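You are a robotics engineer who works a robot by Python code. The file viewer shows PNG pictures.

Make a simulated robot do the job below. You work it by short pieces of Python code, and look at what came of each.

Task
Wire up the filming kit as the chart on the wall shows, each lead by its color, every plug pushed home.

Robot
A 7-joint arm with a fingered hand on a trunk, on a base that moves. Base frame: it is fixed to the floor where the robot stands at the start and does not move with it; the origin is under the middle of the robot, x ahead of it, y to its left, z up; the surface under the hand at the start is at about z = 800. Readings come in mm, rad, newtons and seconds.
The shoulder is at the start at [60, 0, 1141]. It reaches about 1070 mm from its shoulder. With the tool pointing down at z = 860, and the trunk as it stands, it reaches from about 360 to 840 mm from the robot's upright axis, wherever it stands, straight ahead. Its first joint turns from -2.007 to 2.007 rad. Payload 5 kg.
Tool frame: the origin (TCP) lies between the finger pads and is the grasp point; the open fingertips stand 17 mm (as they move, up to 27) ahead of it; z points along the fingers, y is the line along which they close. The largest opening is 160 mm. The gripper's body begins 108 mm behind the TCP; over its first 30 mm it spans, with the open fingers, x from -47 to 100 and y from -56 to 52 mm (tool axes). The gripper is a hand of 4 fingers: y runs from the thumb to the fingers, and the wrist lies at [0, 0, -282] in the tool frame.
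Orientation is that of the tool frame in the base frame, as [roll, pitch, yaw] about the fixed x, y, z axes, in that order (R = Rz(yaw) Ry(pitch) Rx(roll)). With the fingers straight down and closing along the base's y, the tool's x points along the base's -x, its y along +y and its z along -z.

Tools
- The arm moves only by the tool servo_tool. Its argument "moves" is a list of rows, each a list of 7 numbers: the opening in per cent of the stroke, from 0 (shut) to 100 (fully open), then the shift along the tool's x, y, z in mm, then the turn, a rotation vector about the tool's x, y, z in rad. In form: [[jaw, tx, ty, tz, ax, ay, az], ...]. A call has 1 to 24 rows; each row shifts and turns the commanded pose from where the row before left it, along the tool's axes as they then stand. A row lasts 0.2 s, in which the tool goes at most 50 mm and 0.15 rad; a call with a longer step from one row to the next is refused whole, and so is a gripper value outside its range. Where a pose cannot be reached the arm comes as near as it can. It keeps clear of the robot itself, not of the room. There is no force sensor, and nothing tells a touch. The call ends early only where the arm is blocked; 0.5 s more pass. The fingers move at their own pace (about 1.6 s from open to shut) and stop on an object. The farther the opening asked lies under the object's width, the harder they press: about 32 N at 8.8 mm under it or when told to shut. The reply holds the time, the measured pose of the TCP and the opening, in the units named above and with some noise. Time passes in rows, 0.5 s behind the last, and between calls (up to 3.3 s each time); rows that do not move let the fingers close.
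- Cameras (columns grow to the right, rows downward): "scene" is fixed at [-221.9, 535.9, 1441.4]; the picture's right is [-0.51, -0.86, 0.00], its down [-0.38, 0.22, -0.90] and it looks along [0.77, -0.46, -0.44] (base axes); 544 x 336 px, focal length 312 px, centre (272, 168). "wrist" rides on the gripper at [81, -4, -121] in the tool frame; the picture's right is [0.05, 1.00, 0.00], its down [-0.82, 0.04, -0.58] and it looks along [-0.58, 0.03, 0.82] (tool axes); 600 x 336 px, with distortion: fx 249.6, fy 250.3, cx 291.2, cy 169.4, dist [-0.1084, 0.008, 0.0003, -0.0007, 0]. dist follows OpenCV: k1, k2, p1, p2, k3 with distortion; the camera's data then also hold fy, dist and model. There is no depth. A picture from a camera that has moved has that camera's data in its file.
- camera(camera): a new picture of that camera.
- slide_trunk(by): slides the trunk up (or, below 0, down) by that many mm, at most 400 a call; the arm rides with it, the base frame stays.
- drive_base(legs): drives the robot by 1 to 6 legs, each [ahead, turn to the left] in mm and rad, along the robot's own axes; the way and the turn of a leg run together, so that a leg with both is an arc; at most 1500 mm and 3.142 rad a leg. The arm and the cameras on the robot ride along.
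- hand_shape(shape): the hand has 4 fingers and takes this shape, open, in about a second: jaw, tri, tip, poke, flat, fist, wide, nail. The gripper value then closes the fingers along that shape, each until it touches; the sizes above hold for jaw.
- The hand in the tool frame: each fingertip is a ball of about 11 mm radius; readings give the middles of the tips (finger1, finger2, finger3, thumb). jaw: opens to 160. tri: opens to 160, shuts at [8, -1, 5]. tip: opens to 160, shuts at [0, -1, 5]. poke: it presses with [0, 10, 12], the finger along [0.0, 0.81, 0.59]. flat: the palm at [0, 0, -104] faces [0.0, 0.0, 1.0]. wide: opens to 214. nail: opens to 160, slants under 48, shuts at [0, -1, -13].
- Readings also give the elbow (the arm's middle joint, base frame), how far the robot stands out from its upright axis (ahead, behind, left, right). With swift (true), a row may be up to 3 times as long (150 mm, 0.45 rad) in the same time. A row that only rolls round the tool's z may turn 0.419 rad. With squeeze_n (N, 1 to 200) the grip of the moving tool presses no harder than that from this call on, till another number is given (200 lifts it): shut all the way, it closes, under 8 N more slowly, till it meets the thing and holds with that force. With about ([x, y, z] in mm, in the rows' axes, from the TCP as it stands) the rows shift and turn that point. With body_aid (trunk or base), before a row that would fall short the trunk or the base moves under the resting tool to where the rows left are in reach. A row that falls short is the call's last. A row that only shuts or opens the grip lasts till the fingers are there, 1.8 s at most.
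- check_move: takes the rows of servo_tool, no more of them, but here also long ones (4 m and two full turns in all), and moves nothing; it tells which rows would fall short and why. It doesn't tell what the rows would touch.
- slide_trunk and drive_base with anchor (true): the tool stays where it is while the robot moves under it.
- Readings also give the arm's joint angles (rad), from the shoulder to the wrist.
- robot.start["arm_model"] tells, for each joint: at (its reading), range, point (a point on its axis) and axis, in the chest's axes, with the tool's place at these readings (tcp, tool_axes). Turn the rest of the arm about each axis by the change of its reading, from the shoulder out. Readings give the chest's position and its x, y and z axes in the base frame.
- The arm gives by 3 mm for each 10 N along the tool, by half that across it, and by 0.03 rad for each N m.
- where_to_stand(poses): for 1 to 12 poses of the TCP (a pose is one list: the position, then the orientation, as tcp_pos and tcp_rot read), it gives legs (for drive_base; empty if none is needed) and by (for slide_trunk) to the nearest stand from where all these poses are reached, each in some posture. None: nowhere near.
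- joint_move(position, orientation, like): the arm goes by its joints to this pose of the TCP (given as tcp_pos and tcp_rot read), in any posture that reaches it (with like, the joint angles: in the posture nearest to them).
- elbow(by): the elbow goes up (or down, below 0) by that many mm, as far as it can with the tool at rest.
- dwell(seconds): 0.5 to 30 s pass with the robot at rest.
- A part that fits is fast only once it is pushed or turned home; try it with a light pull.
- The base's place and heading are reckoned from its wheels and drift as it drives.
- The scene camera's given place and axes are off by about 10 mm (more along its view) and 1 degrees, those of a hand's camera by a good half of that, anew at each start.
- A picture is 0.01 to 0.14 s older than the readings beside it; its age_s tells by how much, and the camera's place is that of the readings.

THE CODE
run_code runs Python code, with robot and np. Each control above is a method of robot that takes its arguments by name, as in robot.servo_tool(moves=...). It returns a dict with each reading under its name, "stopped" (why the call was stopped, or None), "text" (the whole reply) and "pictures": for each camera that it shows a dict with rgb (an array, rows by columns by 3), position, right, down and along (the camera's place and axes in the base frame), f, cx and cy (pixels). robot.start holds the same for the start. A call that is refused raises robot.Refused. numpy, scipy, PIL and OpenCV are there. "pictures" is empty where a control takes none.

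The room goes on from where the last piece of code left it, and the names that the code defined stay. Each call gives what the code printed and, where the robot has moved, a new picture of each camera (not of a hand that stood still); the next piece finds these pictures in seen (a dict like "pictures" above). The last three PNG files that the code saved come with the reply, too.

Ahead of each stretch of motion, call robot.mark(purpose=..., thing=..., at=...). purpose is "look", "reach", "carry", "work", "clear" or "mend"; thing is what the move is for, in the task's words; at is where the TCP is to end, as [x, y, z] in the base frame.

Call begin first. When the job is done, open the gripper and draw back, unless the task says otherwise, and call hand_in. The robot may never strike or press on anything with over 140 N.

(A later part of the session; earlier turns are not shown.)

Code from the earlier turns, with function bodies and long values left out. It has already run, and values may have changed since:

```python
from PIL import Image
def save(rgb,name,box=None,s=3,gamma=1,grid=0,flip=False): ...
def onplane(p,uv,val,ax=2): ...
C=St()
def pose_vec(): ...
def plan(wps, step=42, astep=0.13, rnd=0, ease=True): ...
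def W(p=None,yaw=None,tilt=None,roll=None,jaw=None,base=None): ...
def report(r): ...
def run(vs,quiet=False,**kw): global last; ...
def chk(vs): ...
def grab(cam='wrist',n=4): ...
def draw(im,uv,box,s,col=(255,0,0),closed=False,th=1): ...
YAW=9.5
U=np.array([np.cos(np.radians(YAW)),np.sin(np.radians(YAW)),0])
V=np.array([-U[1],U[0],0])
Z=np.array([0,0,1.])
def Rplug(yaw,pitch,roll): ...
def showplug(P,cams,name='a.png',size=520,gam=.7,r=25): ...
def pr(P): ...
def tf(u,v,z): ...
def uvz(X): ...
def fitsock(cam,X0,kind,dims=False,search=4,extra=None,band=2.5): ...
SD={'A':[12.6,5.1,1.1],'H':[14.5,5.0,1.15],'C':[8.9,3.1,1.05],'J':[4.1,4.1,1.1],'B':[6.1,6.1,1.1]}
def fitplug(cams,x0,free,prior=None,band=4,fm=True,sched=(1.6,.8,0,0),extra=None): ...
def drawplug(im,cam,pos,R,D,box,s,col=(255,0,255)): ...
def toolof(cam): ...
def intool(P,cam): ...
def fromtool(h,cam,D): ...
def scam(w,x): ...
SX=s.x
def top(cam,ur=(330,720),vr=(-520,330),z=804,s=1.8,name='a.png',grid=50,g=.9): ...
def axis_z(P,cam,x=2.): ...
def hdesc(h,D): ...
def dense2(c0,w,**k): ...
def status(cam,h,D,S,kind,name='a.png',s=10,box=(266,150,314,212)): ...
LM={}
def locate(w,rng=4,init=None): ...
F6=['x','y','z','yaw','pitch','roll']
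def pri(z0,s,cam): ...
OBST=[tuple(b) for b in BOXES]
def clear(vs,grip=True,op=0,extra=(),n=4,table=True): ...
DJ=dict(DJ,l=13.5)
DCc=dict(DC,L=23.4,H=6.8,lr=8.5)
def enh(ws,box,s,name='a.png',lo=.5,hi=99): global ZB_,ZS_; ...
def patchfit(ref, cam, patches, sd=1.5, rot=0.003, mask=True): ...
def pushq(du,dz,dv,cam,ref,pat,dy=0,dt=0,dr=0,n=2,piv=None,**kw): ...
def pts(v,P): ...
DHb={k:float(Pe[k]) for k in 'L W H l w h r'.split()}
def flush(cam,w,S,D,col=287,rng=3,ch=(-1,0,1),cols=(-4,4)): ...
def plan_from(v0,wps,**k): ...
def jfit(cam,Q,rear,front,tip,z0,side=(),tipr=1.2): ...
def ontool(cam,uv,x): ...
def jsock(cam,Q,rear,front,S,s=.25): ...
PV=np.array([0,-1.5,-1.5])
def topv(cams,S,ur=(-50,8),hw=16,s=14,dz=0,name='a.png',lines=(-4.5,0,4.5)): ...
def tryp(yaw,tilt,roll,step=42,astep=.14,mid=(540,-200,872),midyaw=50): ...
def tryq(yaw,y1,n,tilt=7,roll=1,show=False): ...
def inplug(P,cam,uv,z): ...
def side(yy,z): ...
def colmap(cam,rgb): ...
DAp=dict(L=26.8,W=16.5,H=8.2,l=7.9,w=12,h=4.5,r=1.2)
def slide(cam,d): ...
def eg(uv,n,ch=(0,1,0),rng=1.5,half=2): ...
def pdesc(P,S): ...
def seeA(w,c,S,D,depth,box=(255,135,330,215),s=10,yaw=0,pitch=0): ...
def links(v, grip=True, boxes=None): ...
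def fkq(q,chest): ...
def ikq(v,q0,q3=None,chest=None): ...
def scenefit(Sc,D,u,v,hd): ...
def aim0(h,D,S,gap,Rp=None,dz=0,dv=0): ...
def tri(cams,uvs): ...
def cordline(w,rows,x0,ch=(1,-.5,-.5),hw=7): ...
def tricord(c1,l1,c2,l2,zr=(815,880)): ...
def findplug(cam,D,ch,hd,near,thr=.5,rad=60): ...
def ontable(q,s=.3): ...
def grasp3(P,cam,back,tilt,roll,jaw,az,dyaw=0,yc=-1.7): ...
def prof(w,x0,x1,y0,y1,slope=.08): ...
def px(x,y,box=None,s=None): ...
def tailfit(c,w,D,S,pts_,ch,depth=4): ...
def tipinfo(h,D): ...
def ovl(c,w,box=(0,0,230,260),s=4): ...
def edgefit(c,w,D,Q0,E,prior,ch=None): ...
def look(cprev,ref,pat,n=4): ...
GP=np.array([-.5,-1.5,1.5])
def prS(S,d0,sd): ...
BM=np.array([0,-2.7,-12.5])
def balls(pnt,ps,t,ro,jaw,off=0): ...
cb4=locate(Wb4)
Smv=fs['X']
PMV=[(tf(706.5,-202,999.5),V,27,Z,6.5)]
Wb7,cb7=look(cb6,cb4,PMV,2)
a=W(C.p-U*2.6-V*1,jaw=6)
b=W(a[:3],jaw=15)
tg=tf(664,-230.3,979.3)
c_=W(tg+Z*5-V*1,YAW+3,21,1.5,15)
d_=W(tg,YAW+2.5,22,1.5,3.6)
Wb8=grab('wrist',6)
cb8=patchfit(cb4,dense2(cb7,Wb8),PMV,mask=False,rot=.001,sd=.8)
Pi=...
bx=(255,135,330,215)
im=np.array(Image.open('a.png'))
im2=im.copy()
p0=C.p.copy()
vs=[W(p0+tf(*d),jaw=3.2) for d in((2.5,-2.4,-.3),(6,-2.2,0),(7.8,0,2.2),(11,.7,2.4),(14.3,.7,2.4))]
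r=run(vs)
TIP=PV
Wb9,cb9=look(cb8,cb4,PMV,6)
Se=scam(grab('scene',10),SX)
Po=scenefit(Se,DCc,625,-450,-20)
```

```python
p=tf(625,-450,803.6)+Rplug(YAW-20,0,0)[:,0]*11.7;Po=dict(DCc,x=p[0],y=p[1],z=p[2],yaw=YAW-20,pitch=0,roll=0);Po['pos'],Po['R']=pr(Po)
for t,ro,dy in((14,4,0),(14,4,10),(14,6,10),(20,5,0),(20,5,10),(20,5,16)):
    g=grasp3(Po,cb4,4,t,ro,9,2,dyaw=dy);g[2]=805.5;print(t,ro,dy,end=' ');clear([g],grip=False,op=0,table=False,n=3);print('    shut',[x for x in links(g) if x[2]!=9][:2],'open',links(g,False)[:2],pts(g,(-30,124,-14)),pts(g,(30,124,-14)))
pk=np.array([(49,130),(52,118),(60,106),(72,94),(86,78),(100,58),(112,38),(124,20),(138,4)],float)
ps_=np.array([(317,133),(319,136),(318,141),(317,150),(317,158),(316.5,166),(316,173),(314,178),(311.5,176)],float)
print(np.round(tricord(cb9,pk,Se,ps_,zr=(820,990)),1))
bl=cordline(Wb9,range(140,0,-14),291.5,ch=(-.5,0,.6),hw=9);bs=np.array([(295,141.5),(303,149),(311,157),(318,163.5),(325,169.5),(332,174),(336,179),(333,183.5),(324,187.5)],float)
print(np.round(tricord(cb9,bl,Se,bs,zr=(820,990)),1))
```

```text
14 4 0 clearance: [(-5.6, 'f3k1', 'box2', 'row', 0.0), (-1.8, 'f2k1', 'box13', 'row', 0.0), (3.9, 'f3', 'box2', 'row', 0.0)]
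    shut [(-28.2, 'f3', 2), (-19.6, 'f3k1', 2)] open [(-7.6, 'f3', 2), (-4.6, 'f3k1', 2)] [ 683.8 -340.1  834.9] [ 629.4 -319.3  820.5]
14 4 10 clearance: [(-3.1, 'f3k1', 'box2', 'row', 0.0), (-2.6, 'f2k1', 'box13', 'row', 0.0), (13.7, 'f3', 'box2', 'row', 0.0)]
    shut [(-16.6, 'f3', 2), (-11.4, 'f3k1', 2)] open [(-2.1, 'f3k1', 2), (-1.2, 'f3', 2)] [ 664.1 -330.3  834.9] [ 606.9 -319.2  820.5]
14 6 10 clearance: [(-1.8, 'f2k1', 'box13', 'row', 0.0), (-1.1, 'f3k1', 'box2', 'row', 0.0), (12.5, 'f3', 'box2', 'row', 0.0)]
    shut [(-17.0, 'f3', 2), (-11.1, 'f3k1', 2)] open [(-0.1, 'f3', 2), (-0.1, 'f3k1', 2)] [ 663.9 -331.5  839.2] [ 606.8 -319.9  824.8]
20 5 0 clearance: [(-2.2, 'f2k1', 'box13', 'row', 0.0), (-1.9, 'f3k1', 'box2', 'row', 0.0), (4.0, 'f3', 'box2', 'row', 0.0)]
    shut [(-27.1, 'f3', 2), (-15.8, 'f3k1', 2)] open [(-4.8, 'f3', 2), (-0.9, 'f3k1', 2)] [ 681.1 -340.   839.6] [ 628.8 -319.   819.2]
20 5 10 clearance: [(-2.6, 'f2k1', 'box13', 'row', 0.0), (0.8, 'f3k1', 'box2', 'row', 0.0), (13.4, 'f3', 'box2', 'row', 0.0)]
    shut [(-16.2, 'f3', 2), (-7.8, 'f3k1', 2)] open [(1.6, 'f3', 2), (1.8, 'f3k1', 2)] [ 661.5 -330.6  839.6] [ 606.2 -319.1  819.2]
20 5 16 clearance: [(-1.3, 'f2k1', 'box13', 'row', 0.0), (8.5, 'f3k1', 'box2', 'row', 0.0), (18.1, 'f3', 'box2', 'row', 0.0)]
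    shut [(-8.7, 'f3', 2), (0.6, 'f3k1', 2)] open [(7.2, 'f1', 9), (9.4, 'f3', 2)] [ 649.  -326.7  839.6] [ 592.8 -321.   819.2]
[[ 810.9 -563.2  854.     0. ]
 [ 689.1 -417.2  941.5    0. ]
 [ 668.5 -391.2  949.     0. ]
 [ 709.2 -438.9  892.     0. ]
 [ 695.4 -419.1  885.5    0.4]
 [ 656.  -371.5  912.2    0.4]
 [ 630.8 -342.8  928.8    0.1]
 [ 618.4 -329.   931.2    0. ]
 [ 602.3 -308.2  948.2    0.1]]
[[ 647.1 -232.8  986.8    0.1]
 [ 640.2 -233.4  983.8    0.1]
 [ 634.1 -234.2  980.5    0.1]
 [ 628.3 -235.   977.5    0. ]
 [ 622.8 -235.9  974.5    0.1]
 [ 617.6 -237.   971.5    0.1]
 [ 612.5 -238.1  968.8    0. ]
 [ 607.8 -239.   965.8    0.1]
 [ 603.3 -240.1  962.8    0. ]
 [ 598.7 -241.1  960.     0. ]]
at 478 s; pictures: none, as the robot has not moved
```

```python
import inspect
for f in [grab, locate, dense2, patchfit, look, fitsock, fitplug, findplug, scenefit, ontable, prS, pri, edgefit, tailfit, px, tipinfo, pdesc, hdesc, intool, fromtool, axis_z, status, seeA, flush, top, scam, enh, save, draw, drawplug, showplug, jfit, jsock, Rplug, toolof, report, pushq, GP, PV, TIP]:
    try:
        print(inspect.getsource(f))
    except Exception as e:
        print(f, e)
print(pose_vec(), uvz(C.p))
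for i,b in enumerate(OBST): print(i,np.round(b,1))
```

```text
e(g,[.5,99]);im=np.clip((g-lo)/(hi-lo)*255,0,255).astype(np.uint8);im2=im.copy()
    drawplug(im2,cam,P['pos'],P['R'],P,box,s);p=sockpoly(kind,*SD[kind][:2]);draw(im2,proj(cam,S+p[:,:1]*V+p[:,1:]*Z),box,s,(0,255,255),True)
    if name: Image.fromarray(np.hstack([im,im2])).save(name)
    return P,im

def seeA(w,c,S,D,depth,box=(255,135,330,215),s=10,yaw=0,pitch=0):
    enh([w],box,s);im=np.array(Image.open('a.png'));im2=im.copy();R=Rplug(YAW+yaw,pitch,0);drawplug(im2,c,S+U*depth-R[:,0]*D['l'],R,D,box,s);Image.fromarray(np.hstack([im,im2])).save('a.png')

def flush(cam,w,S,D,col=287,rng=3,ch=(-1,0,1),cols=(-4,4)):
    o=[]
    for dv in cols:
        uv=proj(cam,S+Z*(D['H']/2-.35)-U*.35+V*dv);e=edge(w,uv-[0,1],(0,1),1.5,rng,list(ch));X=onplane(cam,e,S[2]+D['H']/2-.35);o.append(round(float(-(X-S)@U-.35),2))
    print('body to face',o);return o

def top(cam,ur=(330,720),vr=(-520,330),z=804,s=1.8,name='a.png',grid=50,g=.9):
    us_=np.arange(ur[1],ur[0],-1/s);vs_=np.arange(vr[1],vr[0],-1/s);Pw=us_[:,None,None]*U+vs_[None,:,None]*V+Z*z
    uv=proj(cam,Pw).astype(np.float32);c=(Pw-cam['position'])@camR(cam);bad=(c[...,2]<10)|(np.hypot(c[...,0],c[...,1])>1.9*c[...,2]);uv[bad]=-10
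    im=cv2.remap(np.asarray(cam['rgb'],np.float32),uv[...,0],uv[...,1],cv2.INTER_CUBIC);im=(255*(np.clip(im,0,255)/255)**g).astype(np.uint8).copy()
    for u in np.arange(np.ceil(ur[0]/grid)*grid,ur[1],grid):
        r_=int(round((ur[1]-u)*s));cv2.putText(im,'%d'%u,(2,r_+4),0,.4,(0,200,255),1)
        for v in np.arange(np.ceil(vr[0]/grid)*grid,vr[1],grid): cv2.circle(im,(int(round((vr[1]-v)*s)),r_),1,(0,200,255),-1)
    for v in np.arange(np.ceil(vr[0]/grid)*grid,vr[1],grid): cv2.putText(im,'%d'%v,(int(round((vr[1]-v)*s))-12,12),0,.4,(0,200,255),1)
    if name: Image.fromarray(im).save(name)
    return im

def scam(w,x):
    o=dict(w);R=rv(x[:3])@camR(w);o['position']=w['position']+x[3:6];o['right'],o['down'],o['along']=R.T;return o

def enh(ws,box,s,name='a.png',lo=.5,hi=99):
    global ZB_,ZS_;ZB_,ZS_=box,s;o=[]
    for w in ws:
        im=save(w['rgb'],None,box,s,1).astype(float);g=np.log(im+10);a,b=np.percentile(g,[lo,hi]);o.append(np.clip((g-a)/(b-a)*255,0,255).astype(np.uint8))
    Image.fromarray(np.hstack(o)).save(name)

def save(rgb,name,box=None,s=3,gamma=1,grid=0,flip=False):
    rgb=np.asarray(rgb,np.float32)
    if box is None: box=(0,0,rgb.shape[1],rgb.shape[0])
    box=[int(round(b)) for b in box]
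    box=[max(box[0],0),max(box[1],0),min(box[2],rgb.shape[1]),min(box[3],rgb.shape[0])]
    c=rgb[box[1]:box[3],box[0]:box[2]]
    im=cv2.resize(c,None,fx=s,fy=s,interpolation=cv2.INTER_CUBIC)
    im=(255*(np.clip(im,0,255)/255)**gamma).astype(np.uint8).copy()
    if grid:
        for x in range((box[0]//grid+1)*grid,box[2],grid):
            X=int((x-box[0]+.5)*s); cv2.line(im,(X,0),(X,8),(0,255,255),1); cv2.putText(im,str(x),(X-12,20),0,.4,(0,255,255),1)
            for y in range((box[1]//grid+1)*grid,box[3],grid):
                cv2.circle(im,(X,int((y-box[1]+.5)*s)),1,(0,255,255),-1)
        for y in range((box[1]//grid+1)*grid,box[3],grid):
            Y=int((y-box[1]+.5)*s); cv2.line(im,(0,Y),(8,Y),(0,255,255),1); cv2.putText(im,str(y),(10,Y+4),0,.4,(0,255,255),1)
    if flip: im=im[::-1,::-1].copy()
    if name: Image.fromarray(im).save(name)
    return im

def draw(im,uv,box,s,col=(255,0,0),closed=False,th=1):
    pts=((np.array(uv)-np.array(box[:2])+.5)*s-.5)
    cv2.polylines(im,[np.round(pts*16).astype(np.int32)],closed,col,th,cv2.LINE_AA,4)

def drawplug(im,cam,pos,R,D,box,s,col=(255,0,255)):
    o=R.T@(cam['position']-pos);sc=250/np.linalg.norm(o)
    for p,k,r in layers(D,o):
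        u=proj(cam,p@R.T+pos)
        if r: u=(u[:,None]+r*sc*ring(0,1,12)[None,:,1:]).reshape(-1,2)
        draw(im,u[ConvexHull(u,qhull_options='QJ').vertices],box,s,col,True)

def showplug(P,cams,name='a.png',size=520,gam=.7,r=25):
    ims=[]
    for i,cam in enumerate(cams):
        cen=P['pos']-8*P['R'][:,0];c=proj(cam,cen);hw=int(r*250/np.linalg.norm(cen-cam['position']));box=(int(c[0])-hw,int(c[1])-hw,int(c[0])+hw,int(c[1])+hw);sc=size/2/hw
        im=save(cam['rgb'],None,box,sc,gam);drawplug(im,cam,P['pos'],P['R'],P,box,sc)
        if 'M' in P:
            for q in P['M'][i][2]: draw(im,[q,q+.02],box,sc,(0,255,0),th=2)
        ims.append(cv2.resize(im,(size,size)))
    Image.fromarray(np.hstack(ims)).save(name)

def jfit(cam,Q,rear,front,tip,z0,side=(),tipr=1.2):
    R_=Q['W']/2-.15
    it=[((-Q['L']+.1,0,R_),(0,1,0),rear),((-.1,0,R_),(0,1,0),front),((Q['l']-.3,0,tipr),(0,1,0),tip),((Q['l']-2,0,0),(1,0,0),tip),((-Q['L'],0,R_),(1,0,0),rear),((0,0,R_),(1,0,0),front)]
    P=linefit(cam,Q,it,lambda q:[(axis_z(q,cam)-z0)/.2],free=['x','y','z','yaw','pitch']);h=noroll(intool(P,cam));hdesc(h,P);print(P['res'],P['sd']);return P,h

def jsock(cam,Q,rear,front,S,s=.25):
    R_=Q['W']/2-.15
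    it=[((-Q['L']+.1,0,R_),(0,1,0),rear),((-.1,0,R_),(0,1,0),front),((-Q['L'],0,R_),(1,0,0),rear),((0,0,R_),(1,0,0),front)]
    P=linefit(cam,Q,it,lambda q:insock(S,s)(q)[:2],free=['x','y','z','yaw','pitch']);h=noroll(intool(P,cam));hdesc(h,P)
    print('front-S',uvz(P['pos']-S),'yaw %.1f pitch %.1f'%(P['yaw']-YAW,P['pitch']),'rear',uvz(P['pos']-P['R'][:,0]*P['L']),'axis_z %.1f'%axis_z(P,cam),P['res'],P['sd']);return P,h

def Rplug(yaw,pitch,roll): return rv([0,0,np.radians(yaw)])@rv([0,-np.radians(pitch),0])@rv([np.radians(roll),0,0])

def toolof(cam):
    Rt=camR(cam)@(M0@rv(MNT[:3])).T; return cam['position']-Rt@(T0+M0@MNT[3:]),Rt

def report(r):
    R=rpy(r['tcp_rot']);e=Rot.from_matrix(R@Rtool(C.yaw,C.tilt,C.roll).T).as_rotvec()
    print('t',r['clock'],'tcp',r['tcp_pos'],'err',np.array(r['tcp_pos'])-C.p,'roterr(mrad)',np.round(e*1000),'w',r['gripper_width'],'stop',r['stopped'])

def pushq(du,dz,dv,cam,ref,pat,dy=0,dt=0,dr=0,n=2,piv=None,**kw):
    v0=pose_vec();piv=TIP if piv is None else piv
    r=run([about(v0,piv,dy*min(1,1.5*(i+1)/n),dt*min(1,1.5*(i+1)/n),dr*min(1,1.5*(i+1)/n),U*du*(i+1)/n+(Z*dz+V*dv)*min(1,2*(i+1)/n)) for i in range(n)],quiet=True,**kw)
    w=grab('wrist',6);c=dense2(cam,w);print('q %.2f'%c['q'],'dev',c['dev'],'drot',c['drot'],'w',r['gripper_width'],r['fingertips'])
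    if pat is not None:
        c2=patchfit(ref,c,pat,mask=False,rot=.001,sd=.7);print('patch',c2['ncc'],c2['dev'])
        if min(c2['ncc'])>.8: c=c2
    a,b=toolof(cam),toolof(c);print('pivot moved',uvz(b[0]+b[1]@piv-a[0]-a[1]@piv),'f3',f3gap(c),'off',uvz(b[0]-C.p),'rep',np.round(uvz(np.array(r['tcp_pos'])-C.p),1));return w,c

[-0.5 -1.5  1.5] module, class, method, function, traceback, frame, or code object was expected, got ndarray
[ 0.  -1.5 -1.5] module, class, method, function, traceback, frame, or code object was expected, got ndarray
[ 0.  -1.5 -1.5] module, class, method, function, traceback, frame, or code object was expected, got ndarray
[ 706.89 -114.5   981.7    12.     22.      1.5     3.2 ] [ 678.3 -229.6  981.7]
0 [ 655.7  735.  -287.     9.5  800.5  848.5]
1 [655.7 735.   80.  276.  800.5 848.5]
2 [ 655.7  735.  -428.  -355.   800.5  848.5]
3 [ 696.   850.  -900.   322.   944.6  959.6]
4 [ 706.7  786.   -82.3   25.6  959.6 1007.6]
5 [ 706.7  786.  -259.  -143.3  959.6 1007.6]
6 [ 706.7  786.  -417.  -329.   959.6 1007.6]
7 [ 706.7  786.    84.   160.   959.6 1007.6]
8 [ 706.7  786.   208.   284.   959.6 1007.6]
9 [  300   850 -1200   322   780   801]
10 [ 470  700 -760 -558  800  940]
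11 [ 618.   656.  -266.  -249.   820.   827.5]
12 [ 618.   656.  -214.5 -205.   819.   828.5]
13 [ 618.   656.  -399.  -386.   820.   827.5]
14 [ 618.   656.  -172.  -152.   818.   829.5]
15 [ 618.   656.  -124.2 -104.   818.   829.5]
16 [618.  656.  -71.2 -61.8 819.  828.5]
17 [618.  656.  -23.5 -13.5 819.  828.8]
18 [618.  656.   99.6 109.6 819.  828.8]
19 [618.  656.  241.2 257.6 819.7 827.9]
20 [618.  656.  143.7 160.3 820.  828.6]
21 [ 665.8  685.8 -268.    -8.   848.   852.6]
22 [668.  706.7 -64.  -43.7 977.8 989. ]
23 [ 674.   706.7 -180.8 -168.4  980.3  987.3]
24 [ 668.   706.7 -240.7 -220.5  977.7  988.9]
at 478 s; pictures: none, as the robot has not moved
```

```python
print(DCc,DAp,DJ,SD,BM)
for k in LM: print(k,np.round(uvz(LM[k]['X']),1),{a:b for a,b in LM[k].items() if a!='X' and not hasattr(b,'shape')})
```

```text
{'L': 23.4, 'W': 12.2, 'H': 6.8, 'l': 6.2, 'w': 8.4, 'h': 2.5, 'r': 1.2, 'lr': 8.5} {'L': 26.8, 'W': 16.5, 'H': 8.2, 'l': 7.9, 'w': 12, 'h': 4.5, 'r': 1.2} {'L': 28.201496308197473, 'W': 9.0, 'H': 9.0, 'l': 13.5, 'w': 3.3, 'h': 3.3, 'round': 1.0, 'rr': 3.3, 'lr': 8.526644387060525} {'A': [12.6, 5.1, 1.1], 'H': [14.5, 5.0, 1.15], 'C': [9.2, 3.3, 1.05], 'J': [4.1, 4.1, 1.1], 'B': [6.1, 6.1, 1.1]} [  0.   -2.7 -12.5]
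btn0 [675.8 -18.3 852.6] {'kind': 'btn', 'grp': 'btn'}
btn1 [675.8 -58.1 852.6] {'kind': 'btn', 'grp': 'btn'}
btn2 [675.8 -98.  852.6] {'kind': 'btn', 'grp': 'btn'}
btn3 [ 675.7 -137.9  852.6] {'kind': 'btn', 'grp': 'btn'}
btn4 [ 675.7 -177.7  852.6] {'kind': 'btn', 'grp': 'btn'}
btn5 [ 675.7 -217.7  852.6] {'kind': 'btn', 'grp': 'btn'}
btn6 [ 675.7 -257.5  852.6] {'kind': 'btn', 'grp': 'btn'}
mixdrv [ 655.9 -257.5  823.8] {'kind': 'A', 'grp': 'lo'}
mixmic [ 655.9 -209.8  823.8] {'kind': 'J', 'grp': 'lo'}
mixmon [ 656.  -161.9  823.8] {'kind': 'H', 'grp': 'lo'}
mixcam [ 656.  -114.1  823.8] {'kind': 'H', 'grp': 'lo'}
mixspk [656.  -66.5 823.8] {'kind': 'J', 'grp': 'lo'}
campow [706.5  -1.9 983.3] {'kind': 'C', 'grp': 'hi'}
camvid [706.5 -53.8 983.3] {'kind': 'H', 'grp': 'hi'}
monpow [ 706.4 -174.5  983.3] {'kind': 'C', 'grp': 'hi'}
mixpow [656.1 -18.5 823.8] {'kind': 'B', 'grp': 'lo'}
drive [ 655.8 -392.6  823.8] {'kind': 'C', 'grp': 'lo'}
chglight [655.7 249.4 824.5] {'kind': 'A', 'grp': 'lo'}
mic [ 706.7 -371.8  983.6] {'kind': 'J', 'grp': 'hi'}
light [706.7 246.  983.6] {'kind': 'C', 'grp': 'hi'}
speaker [706.7 122.  983.6] {'kind': 'J', 'grp': 'hi'}
monvid [ 706.7 -227.   983.6] {'kind': 'H', 'grp': 'hi'}
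chgcam [655.7 201.9 824.5] {'kind': 'A', 'grp': 'lo'}
chgmon [655.7 154.4 824.5] {'kind': 'A', 'grp': 'lo'}
chgmix [656.2 104.6 823.8] {'kind': 'B', 'grp': 'lo'}
p-271_809 [ 655.9 -270.9  808.5] {'kind': 'p', 'res': 1.0963885030841856, 'ref': 'W7', 'grp': 'lo'}
p-255_809 [ 655.9 -255.   808.4] {'kind': 'p', 'res': 1.1023093131358976, 'ref': 'W7', 'grp': 'lo'}
p-239_809 [ 655.9 -238.9  808.4] {'kind': 'p', 'res': 1.09463534685672, 'ref': 'W7', 'grp': 'lo'}
p-223_809 [ 655.9 -222.9  808.4] {'kind': 'p', 'res': 1.0723338474353072, 'ref': 'W7', 'grp': 'lo'}
p-207_809 [ 655.9 -206.9  808.3] {'kind': 'p', 'res': 1.0391311901047664, 'ref': 'W7', 'grp': 'lo'}
p-175_809 [ 656.  -174.9  808.3] {'kind': 'p', 'res': 0.9573013541852272, 'ref': 'W7', 'grp': 'lo'}
p-159_809 [ 656.  -158.8  808.3] {'kind': 'p', 'res': 0.9136795151335804, 'ref': 'W7', 'grp': 'lo'}
p-143_809 [ 656.  -142.5  808.2] {'kind': 'p', 'res': 0.719189929616529, 'ref': 'W10', 'grp': 'lo'}
p-127_809 [ 656.  -126.3  808.2] {'kind': 'p', 'res': 0.6678260178850535, 'ref': 'W6', 'grp': 'lo'}
p-111_809 [ 656.  -110.2  808.2] {'kind': 'p', 'res': 0.6324708551780385, 'ref': 'W6', 'grp': 'lo'}
p-95_809 [656.  -94.9 808.9] {'kind': 'p', 'res': 1.3043471998130982, 'ref': 'W26', 'grp': 'lo'}
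p-79_809 [656.  -78.8 809. ] {'kind': 'p', 'res': 1.3695232186502981, 'ref': 'W26', 'grp': 'lo'}
p-159_840 [ 656.  -158.7  839.8] {'kind': 'p', 'res': 0.9402290939504059, 'ref': 'W3', 'grp': 'lo'}
p-143_840 [ 656.  -142.6  839.7] {'kind': 'p', 'res': 0.9027284907130221, 'ref': 'W3', 'grp': 'lo'}
p-127_840 [ 656.  -126.4  839.3] {'kind': 'p', 'res': 0.7834601488782772, 'ref': 'W6', 'grp': 'lo'}
p94_809 [656.2  91.7 805.1] {'kind': 'p', 'res': 0.58164269127245, 'ref': 'W25', 'grp': 'lo'}
p-398_809 [ 655.8 -397.9  808.4] {'kind': 'p', 'res': 0.8265821309150876, 'ref': 'W6', 'grp': 'lo'}
p-414_840 [ 655.8 -413.9  839.6] {'kind': 'p', 'res': 0.9781058424396979, 'ref': 'W3', 'grp': 'lo'}
p-398_840 [ 655.8 -397.6  839.5] {'kind': 'p', 'res': 1.016350058069214, 'ref': 'W7', 'grp': 'lo'}
p-382_840 [ 655.8 -381.8  839.4] {'kind': 'p', 'res': 1.0232730202532043, 'ref': 'W6', 'grp': 'lo'}
p-68_968 [706.5 -67.8 967.8] {'kind': 'p', 'res': 0.7427910119604113, 'ref': 'W1', 'grp': 'hi'}
p-52_968 [706.5 -51.9 967.6] {'kind': 'p', 'res': 0.7401482608414499, 'ref': 'W1', 'grp': 'hi'}
p-36_968 [706.5 -35.7 967.7] {'kind': 'p', 'res': 0.7355447118104937, 'ref': 'W1', 'grp': 'hi'}
p-20_968 [706.5 -19.6 967.7] {'kind': 'p', 'res': 0.7295331587020203, 'ref': 'W1', 'grp': 'hi'}
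p-4_968 [706.5  -5.4 966.8] {'kind': 'p', 'res': 0.8198788604756663, 'ref': 'W25', 'grp': 'hi'}
p12_968 [706.5  10.5 966.8] {'kind': 'p', 'res': 0.8678122648116174, 'ref': 'W25', 'grp': 'hi'}
p-52_999 [706.5 -51.8 998.8] {'kind': 'p', 'res': 0.7664557555216616, 'ref': 'W1', 'grp': 'hi'}
p-36_999 [706.5 -35.6 998.7] {'kind': 'p', 'res': 0.7628687312261637, 'ref': 'W1', 'grp': 'hi'}
p-20_999 [706.5 -19.7 998.8] {'kind': 'p', 'res': 0.7577238392052722, 'ref': 'W1', 'grp': 'hi'}
p-4_999 [706.5  -3.6 998.9] {'kind': 'p', 'res': 0.7512343325686285, 'ref': 'W1', 'grp': 'hi'}
p-245_968 [ 706.4 -243.9  967.7] {'kind': 'p', 'res': 0.6021334196736803, 'ref': 'Wf', 'grp': 'hi'}
p-181_968 [ 706.4 -180.4  967.5] {'kind': 'p', 'res': 0.702553894818408, 'ref': 'W1', 'grp': 'hi'}
p-165_968 [ 706.4 -164.4  967.7] {'kind': 'p', 'res': 0.7119632773318054, 'ref': 'W1', 'grp': 'hi'}
p-403_999 [ 706.2 -402.2  998.7] {'kind': 'p', 'res': 1.3890217927683692, 'ref': 'Wf', 'grp': 'hi'}
p-387_999 [ 706.3 -387.7 1000.7] {'kind': 'p', 'res': 1.336806365028305, 'ref': 'We', 'grp': 'hi'}
p-371_999 [ 706.3 -371.7 1000.7] {'kind': 'p', 'res': 1.2751760094203692, 'ref': 'We', 'grp': 'hi'}
at 478 s; pictures: none, as the robot has not moved
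```

```python
Sc=scam(grab('scene',8),SX)
top(Sc,name='b.png',ur=(300,740),vr=(-600,330),s=1.6)
save(Sc['rgb'],'c.png',None,2.5,.8)
w=grab('wrist',4);save(w['rgb'],'a.png',None,2,.7)
```

```text
at 478 s; pictures: b.png, c.png, a.png
```

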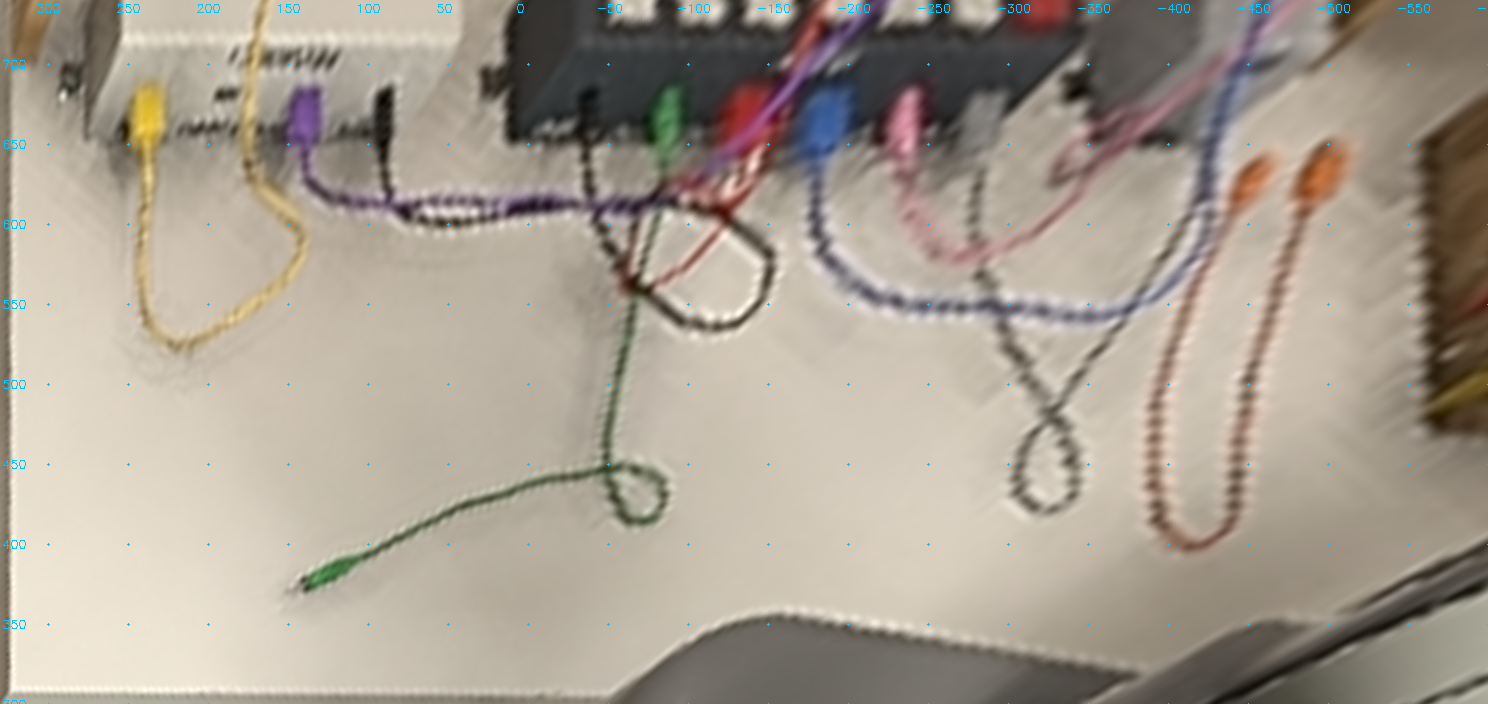

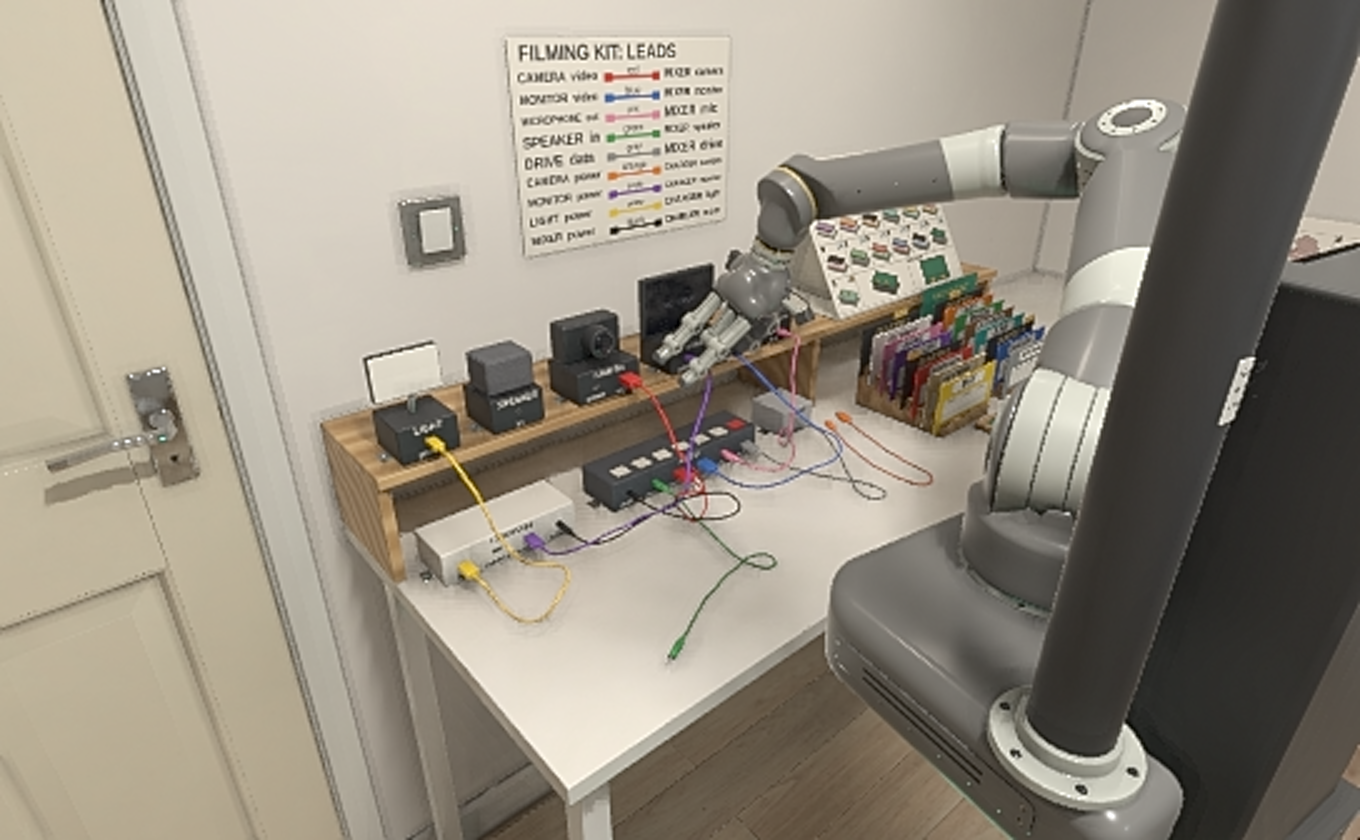

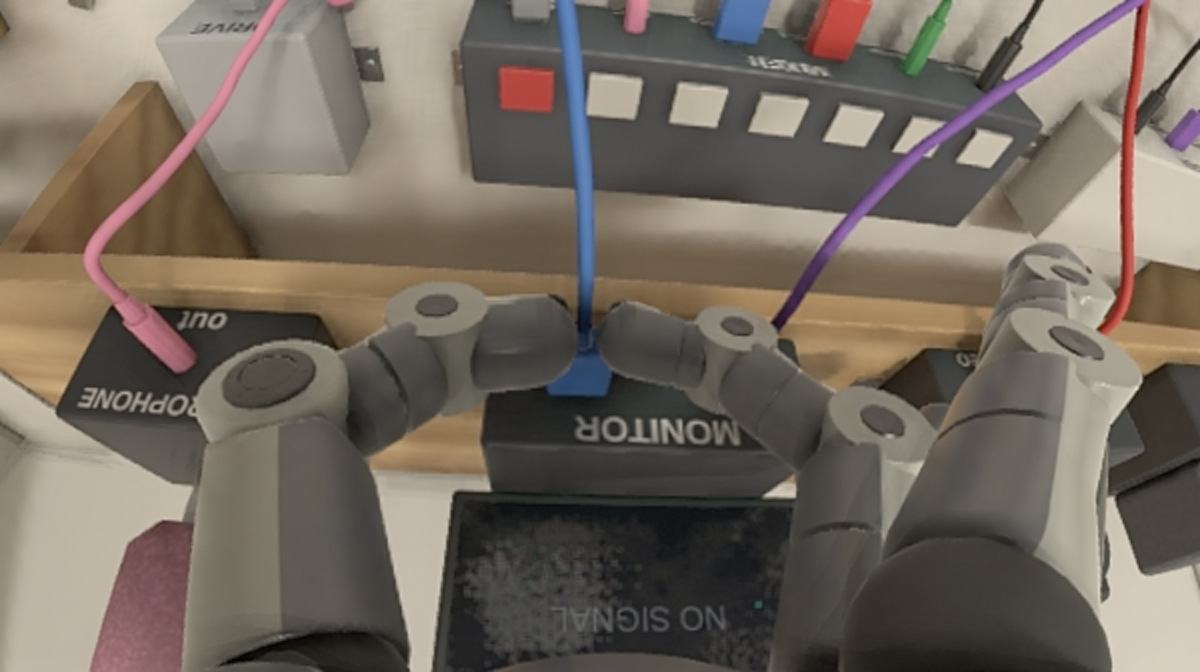

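```python
v1=W(tf(668,-229.8,982),jaw=8);v2=W(tf(655,-230,996),jaw=11);v3=W(tf(625,-260,1025),YAW,21,3,12);v4=W(tf(520,-400,1010),YAW-5,20,5,13);v5=W(tf(520,-430,930),YAW-8,20,5,13)
vs=[v1]+plan_from(v1,[v2],step=12,ease=False)+plan_from(v2,[v3,v4,v5],rnd=45)
print(len(vs));chk(vs);clear(vs,grip=False,op=8,n=8)
```

```text
12
every row is in reach
fingertips at the last pose, as now bent (base frame): [[547.0, -215.0, 945.0], [579.0, -326.0, 943.0], [604.0, -217.0, 964.0], [579.0, -354.0, 943.0]]
clearance: [(2.8, 'f2', 'box24', 'row', 0.0), (3.8, 'th', 'box24', 'row', 0.0), (8.1, 'f2k1', 'box23', 'row', 0.0), (19.1, 'f2', 'box23', 'row', 0.0), (20.8, 'f3', 'box4', 'row', 0.0), (24.9, 'thk1', 'box24', 'row', 0.0)]
at 478 s; pictures: scene, wrist
```

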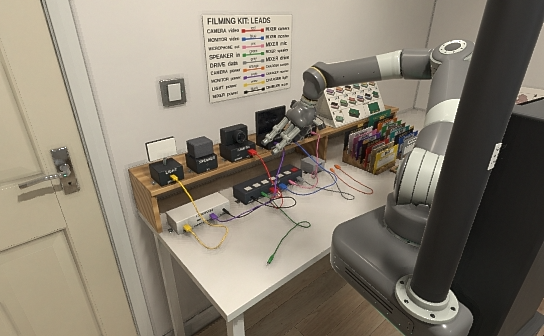

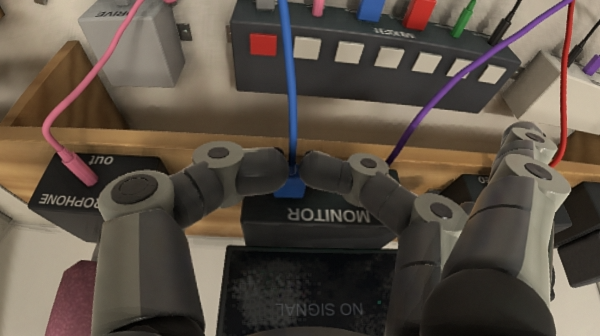

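```python
robot.mark(purpose='clear',thing='blue lead',at=list(v2[:3].round()))
run([v1]+plan_from(v1,[v2],step=12,ease=False),quiet=True)
Wbz=grab('wrist',5)
v5=W(tf(525,-430,945),YAW-8,20,5,13)
robot.mark(purpose='reach',thing='orange lead',at=list(v5[:3].round()))
run(plan([v3,v4,v5],rnd=45))
Wo1=grab('wrist',6);co1=locate(Wo1);print(co1['n'],co1['d'],co1['sd'])
save(Wo1['rgb'],'a.png',None,2.5,.7)
enh([Wbz],(230,120,350,230),7,'b.png')
```

```text
t 481.2 tcp [589.2, -337.1, 945.9] err [0.43 0.35 0.9 ] roterr(mrad) [4. 2. 1.] w 20.0 stop None
8 [-0.   -0.    0.   -0.31  0.79  0.13] [0.66 0.3  0.39]
at 481 s; pictures: scene, wrist, a.png, b.png
```

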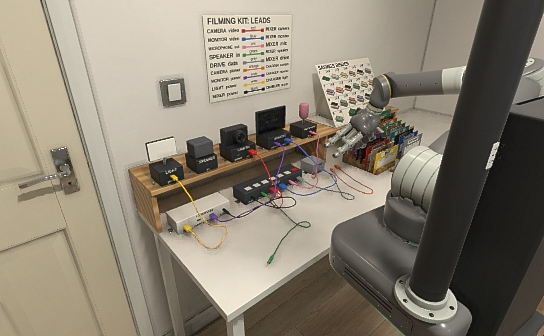

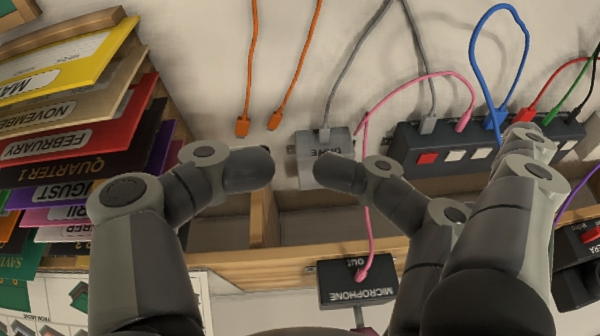

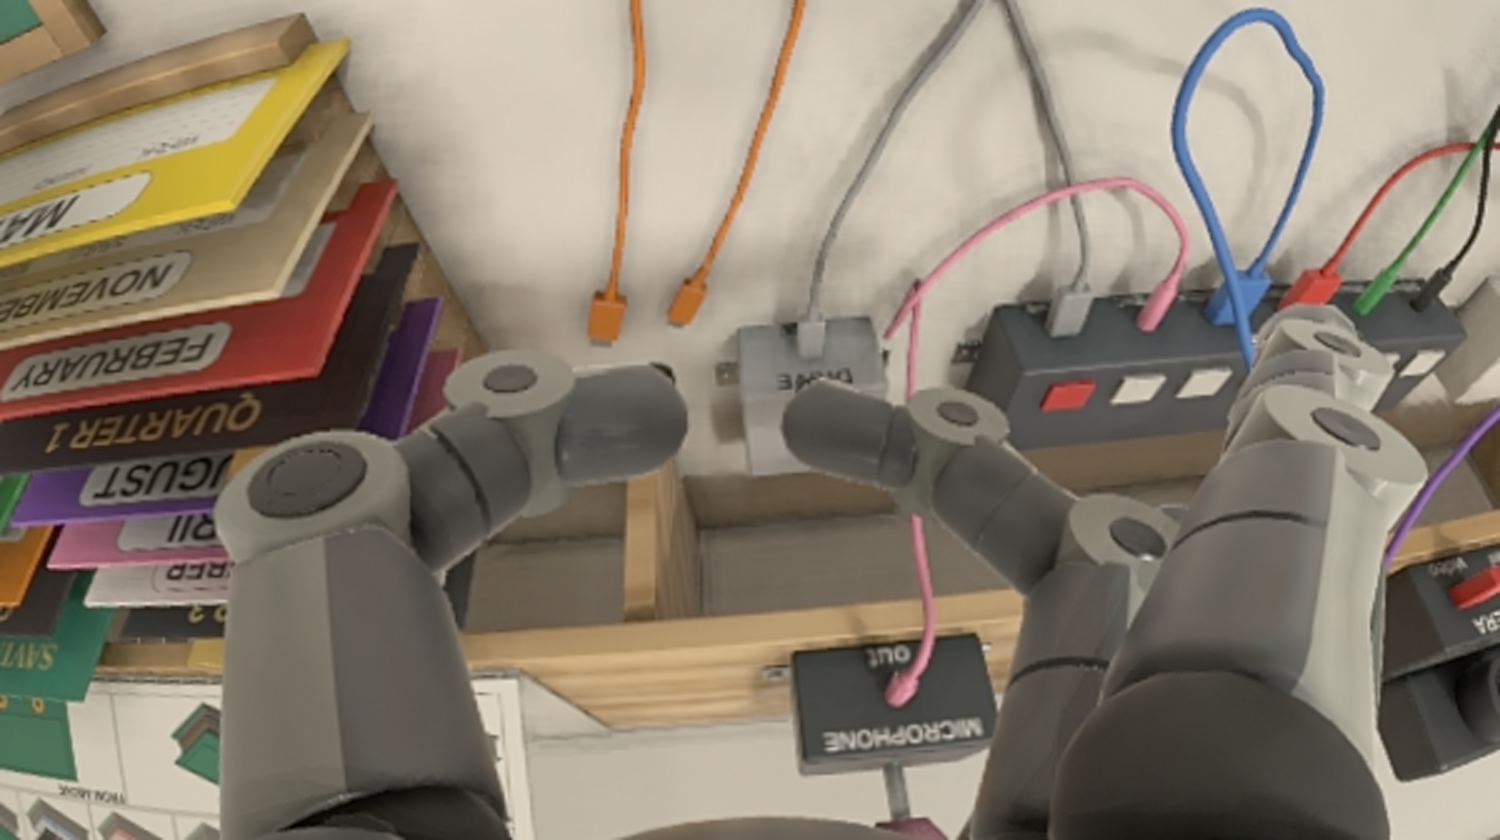

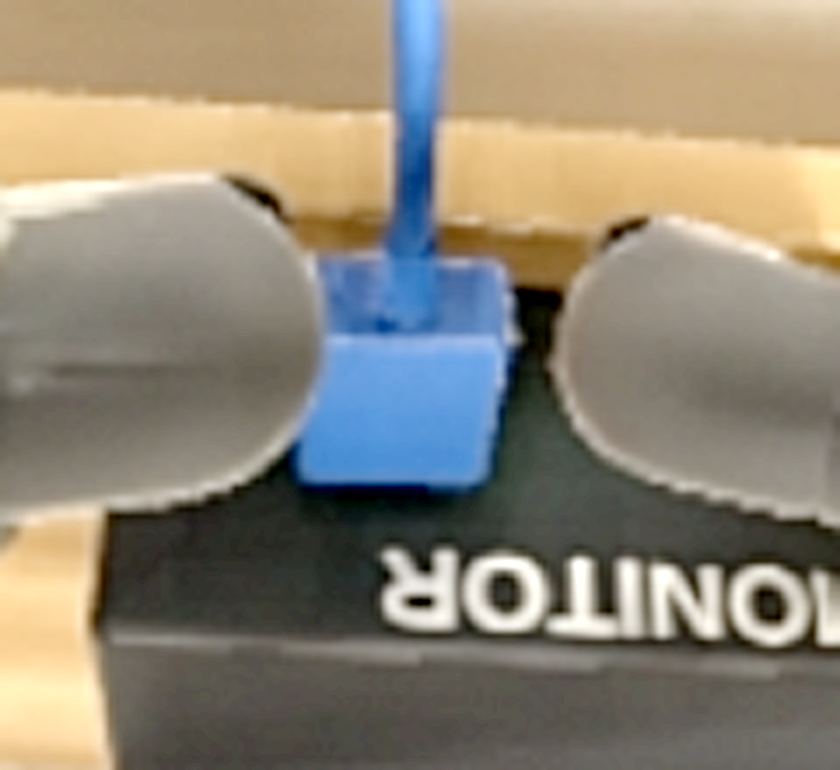

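```python
ch=[1,-.3,-.9]
Poc=findplug(co1,DCc,ch,-28,onplane(co1,(275,120),805),rad=12)
Poa=findplug(co1,DAp,ch,-12,onplane(co1,(243,126),806),rad=12)
showplug(Poc,[co1],'a.png');showplug(Poa,[co1],'b.png')
top(co1,ur=(440,720),vr=(-620,-180),s=3,name='c.png',z=803)
Sc=scam(grab('scene',8),SX)
save(Sc['rgb'],'b.png',(270,130,400,215),10,.8,grid=10)
```

```text
front [ 640.84 -458.58  803.6 ] heading -28.5 {'x': 0.15, 'y': 0.12, 'yaw': 0.41} rms 0.51
front [ 646.5  -500.19  804.3 ] heading -21.4 {'x': 0.14, 'y': 0.11, 'yaw': 0.35} rms 0.55
at 481 s; pictures: a.png, c.png, b.png
```

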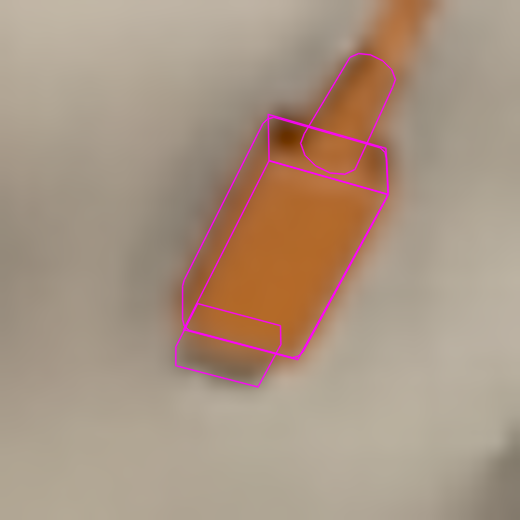

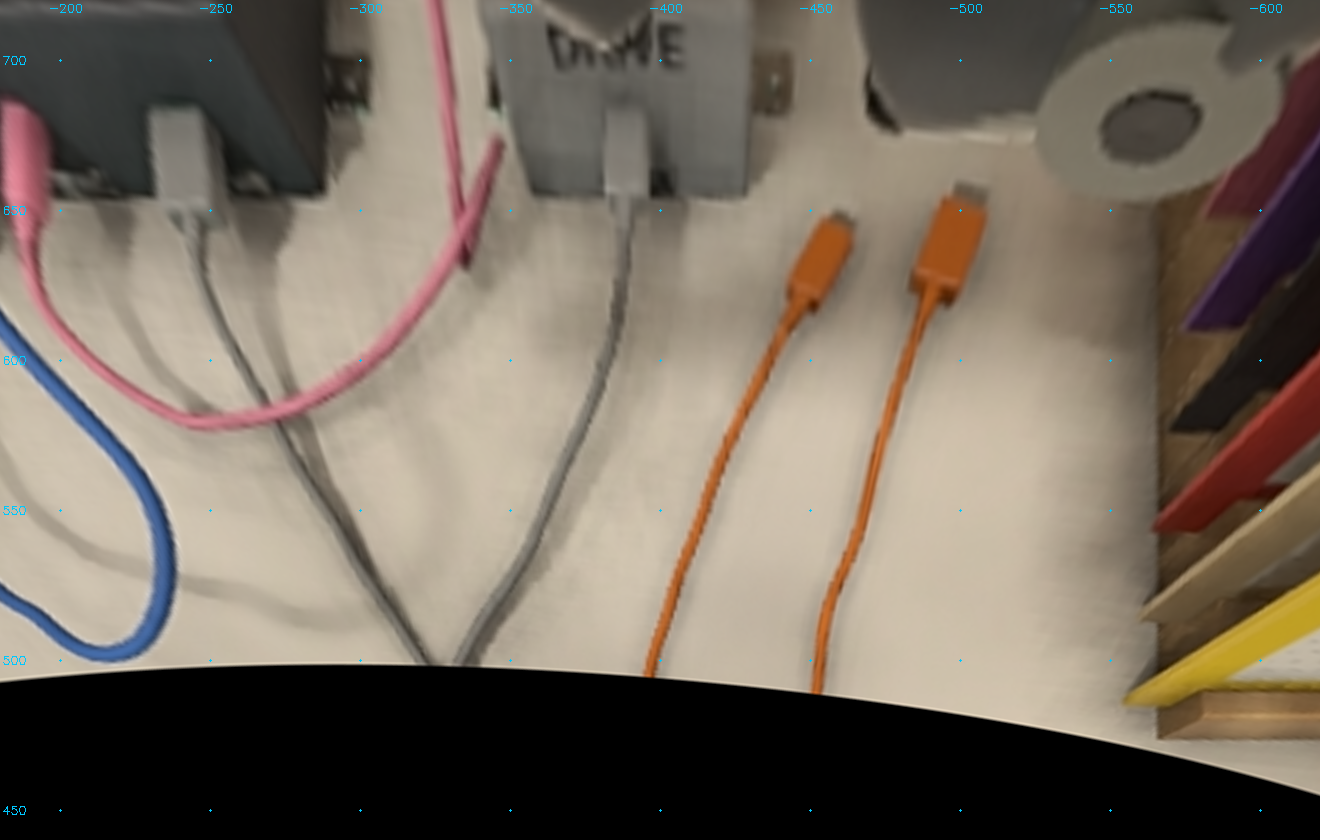

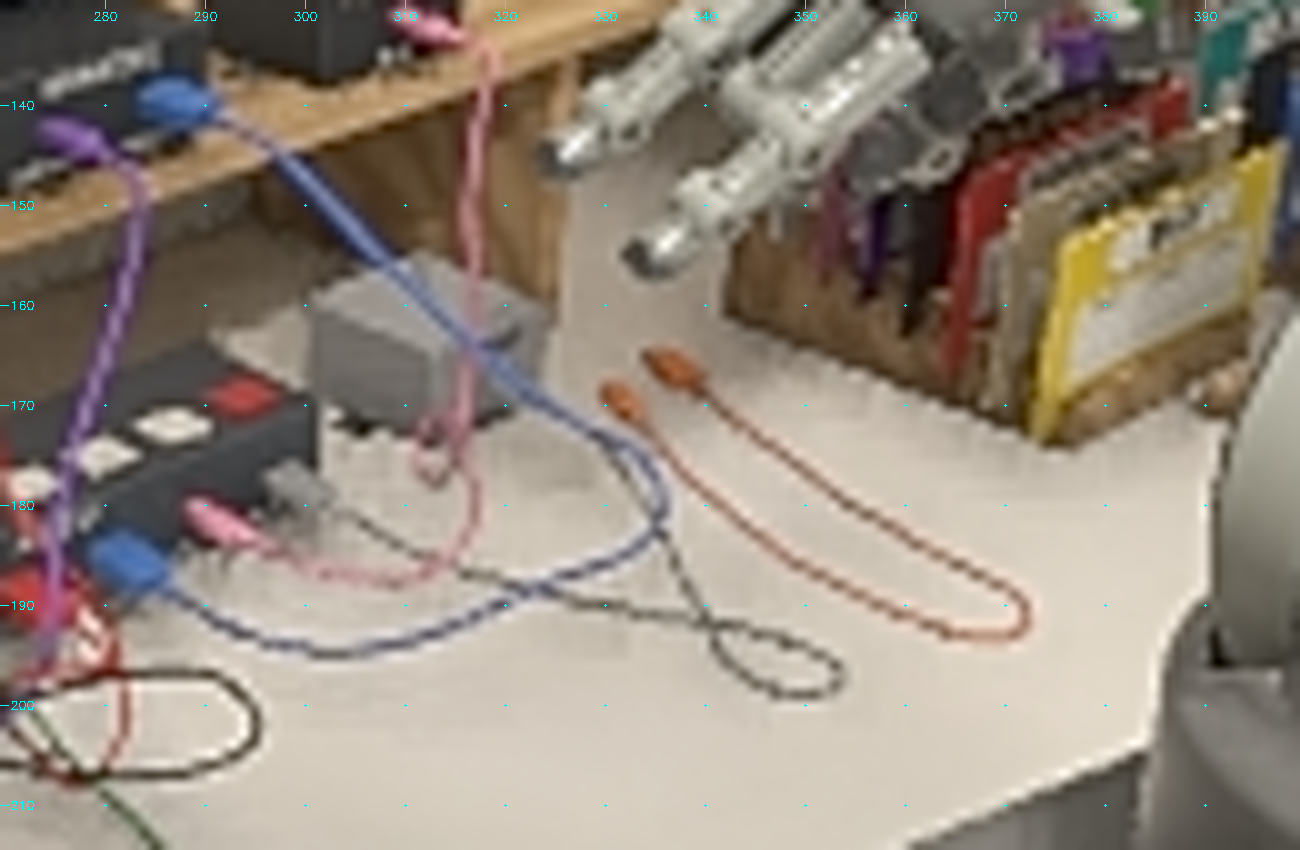

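```python
from scipy.interpolate import interp1d
def dn(l,n=200):
    l=np.array(l,float);s=np.r_[0,np.cumsum(np.linalg.norm(np.diff(l,axis=0),axis=1))];return interp1d(s,l,axis=0)(np.linspace(0,s[-1],n))
sp=lambda l:[(270+x/10-.5,130+y/10-.5) for x,y in l];wp=lambda l:[(x/2.5-.5,y/2.5-.5) for x,y in l]
pw1=wp([(1170,280),(1183,235),(1160,195),(1120,180),(1075,190),(1020,210),(960,248),(920,290),(888,335)])
ps1=sp([(255,545),(310,570),(390,585),(440,570),(472,530),(475,490),(455,440),(435,420)])
a=tricord(co1,dn(pw1,12),Sc,dn(ps1,30),(801,880));print(a.round(1))
pw2=wp([(917,285),(912,340),(912,390),(917,520),(926,580),(928,630),(915,675)])
ps2=sp([(430,485),(460,455),(470,350),(470,220),(485,100),(485,50),(455,30)])
b=tricord(co1,dn(pw2,10),Sc,dn(ps2,30),(801,995));print(b.round(1))
bw=wp([(1255,270),(1300,190),(1318,110),(1295,45),(1255,15),(1205,50),(1180,120),(1200,200),(1230,290),(1248,360)])
bs=sp([(165,590),(250,640),(340,655),(450,630),(550,590),(640,550),(665,500),(640,450),(550,410),(450,320),(350,220),(280,150),(215,115)])
c=tricord(co1,dn(bw,20),Sc,dn(bs,40),(801,995));print(c.round(1))
```

```text
[[ 571.  -264.   875.5    0. ]
 [ 602.4 -214.4  820.5    0. ]
 [ 584.9 -227.6  816.5    0. ]
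 [ 555.3 -266.5  839.2    0. ]
 [ 576.3 -260.   807.8    0. ]
 [ 571.9 -284.   819.2    0. ]
 [ 580.  -296.8  816.2    0. ]
 [ 589.9 -309.3  815.5    0. ]
 [ 600.9 -321.8  815.     0. ]
 [ 615.  -332.5  816.8    0. ]
 [ 630.6 -342.7  819.5    0. ]
 [ 651.1 -351.5  820.5    0.6]]
[[ 628.4 -337.3  809.2    0. ]
 [ 629.2 -345.8  837.2    0. ]
 [ 633.2 -350.9  860.     0.1]
 [ 638.3 -354.3  880.5    0.1]
 [ 643.  -357.1  900.     0.1]
 [ 646.2 -360.1  919.2    0.1]
 [ 647.2 -362.2  938.2    0. ]
 [ 647.5 -363.9  956.2    0. ]
 [ 650.7 -366.4  972.2    0.1]
 [ 664.4 -371.2  984.5    0.1]]
[[ 536.9 -267.3  907.     0.1]
 [ 603.1 -161.4  819.8    0.1]
 [ 516.  -265.7  903.5    0. ]
 [ 505.4 -267.2  902.5    0.1]
 [ 495.2 -270.   901.     0.1]
 [ 526.1 -192.7  828.2    0.1]
 [ 507.8 -216.8  837.2    0. ]
 [ 491.1 -242.3  849.5    0. ]
 [ 481.7 -264.   857.     0. ]
 [ 488.6 -267.1  850.8    0. ]
 [ 501.  -264.7  839.8    0. ]
 [ 522.8 -248.7  821.8    0.1]
 [ 547.3 -232.9  804.5    0. ]
 [ 509.6 -293.2  886.     0. ]
 [ 519.3 -287.4  889.5    0. ]
 [ 529.2 -280.8  893.5    0. ]
 [ 623.8 -174.6  809.     0. ]
 [ 545.8 -270.9  906.8    0. ]
 [ 554.4 -266.6  914.     0.1]
 [ 563.6 -261.7  921.2    0.1]]
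at 481 s; pictures: none, as the robot has not moved
```

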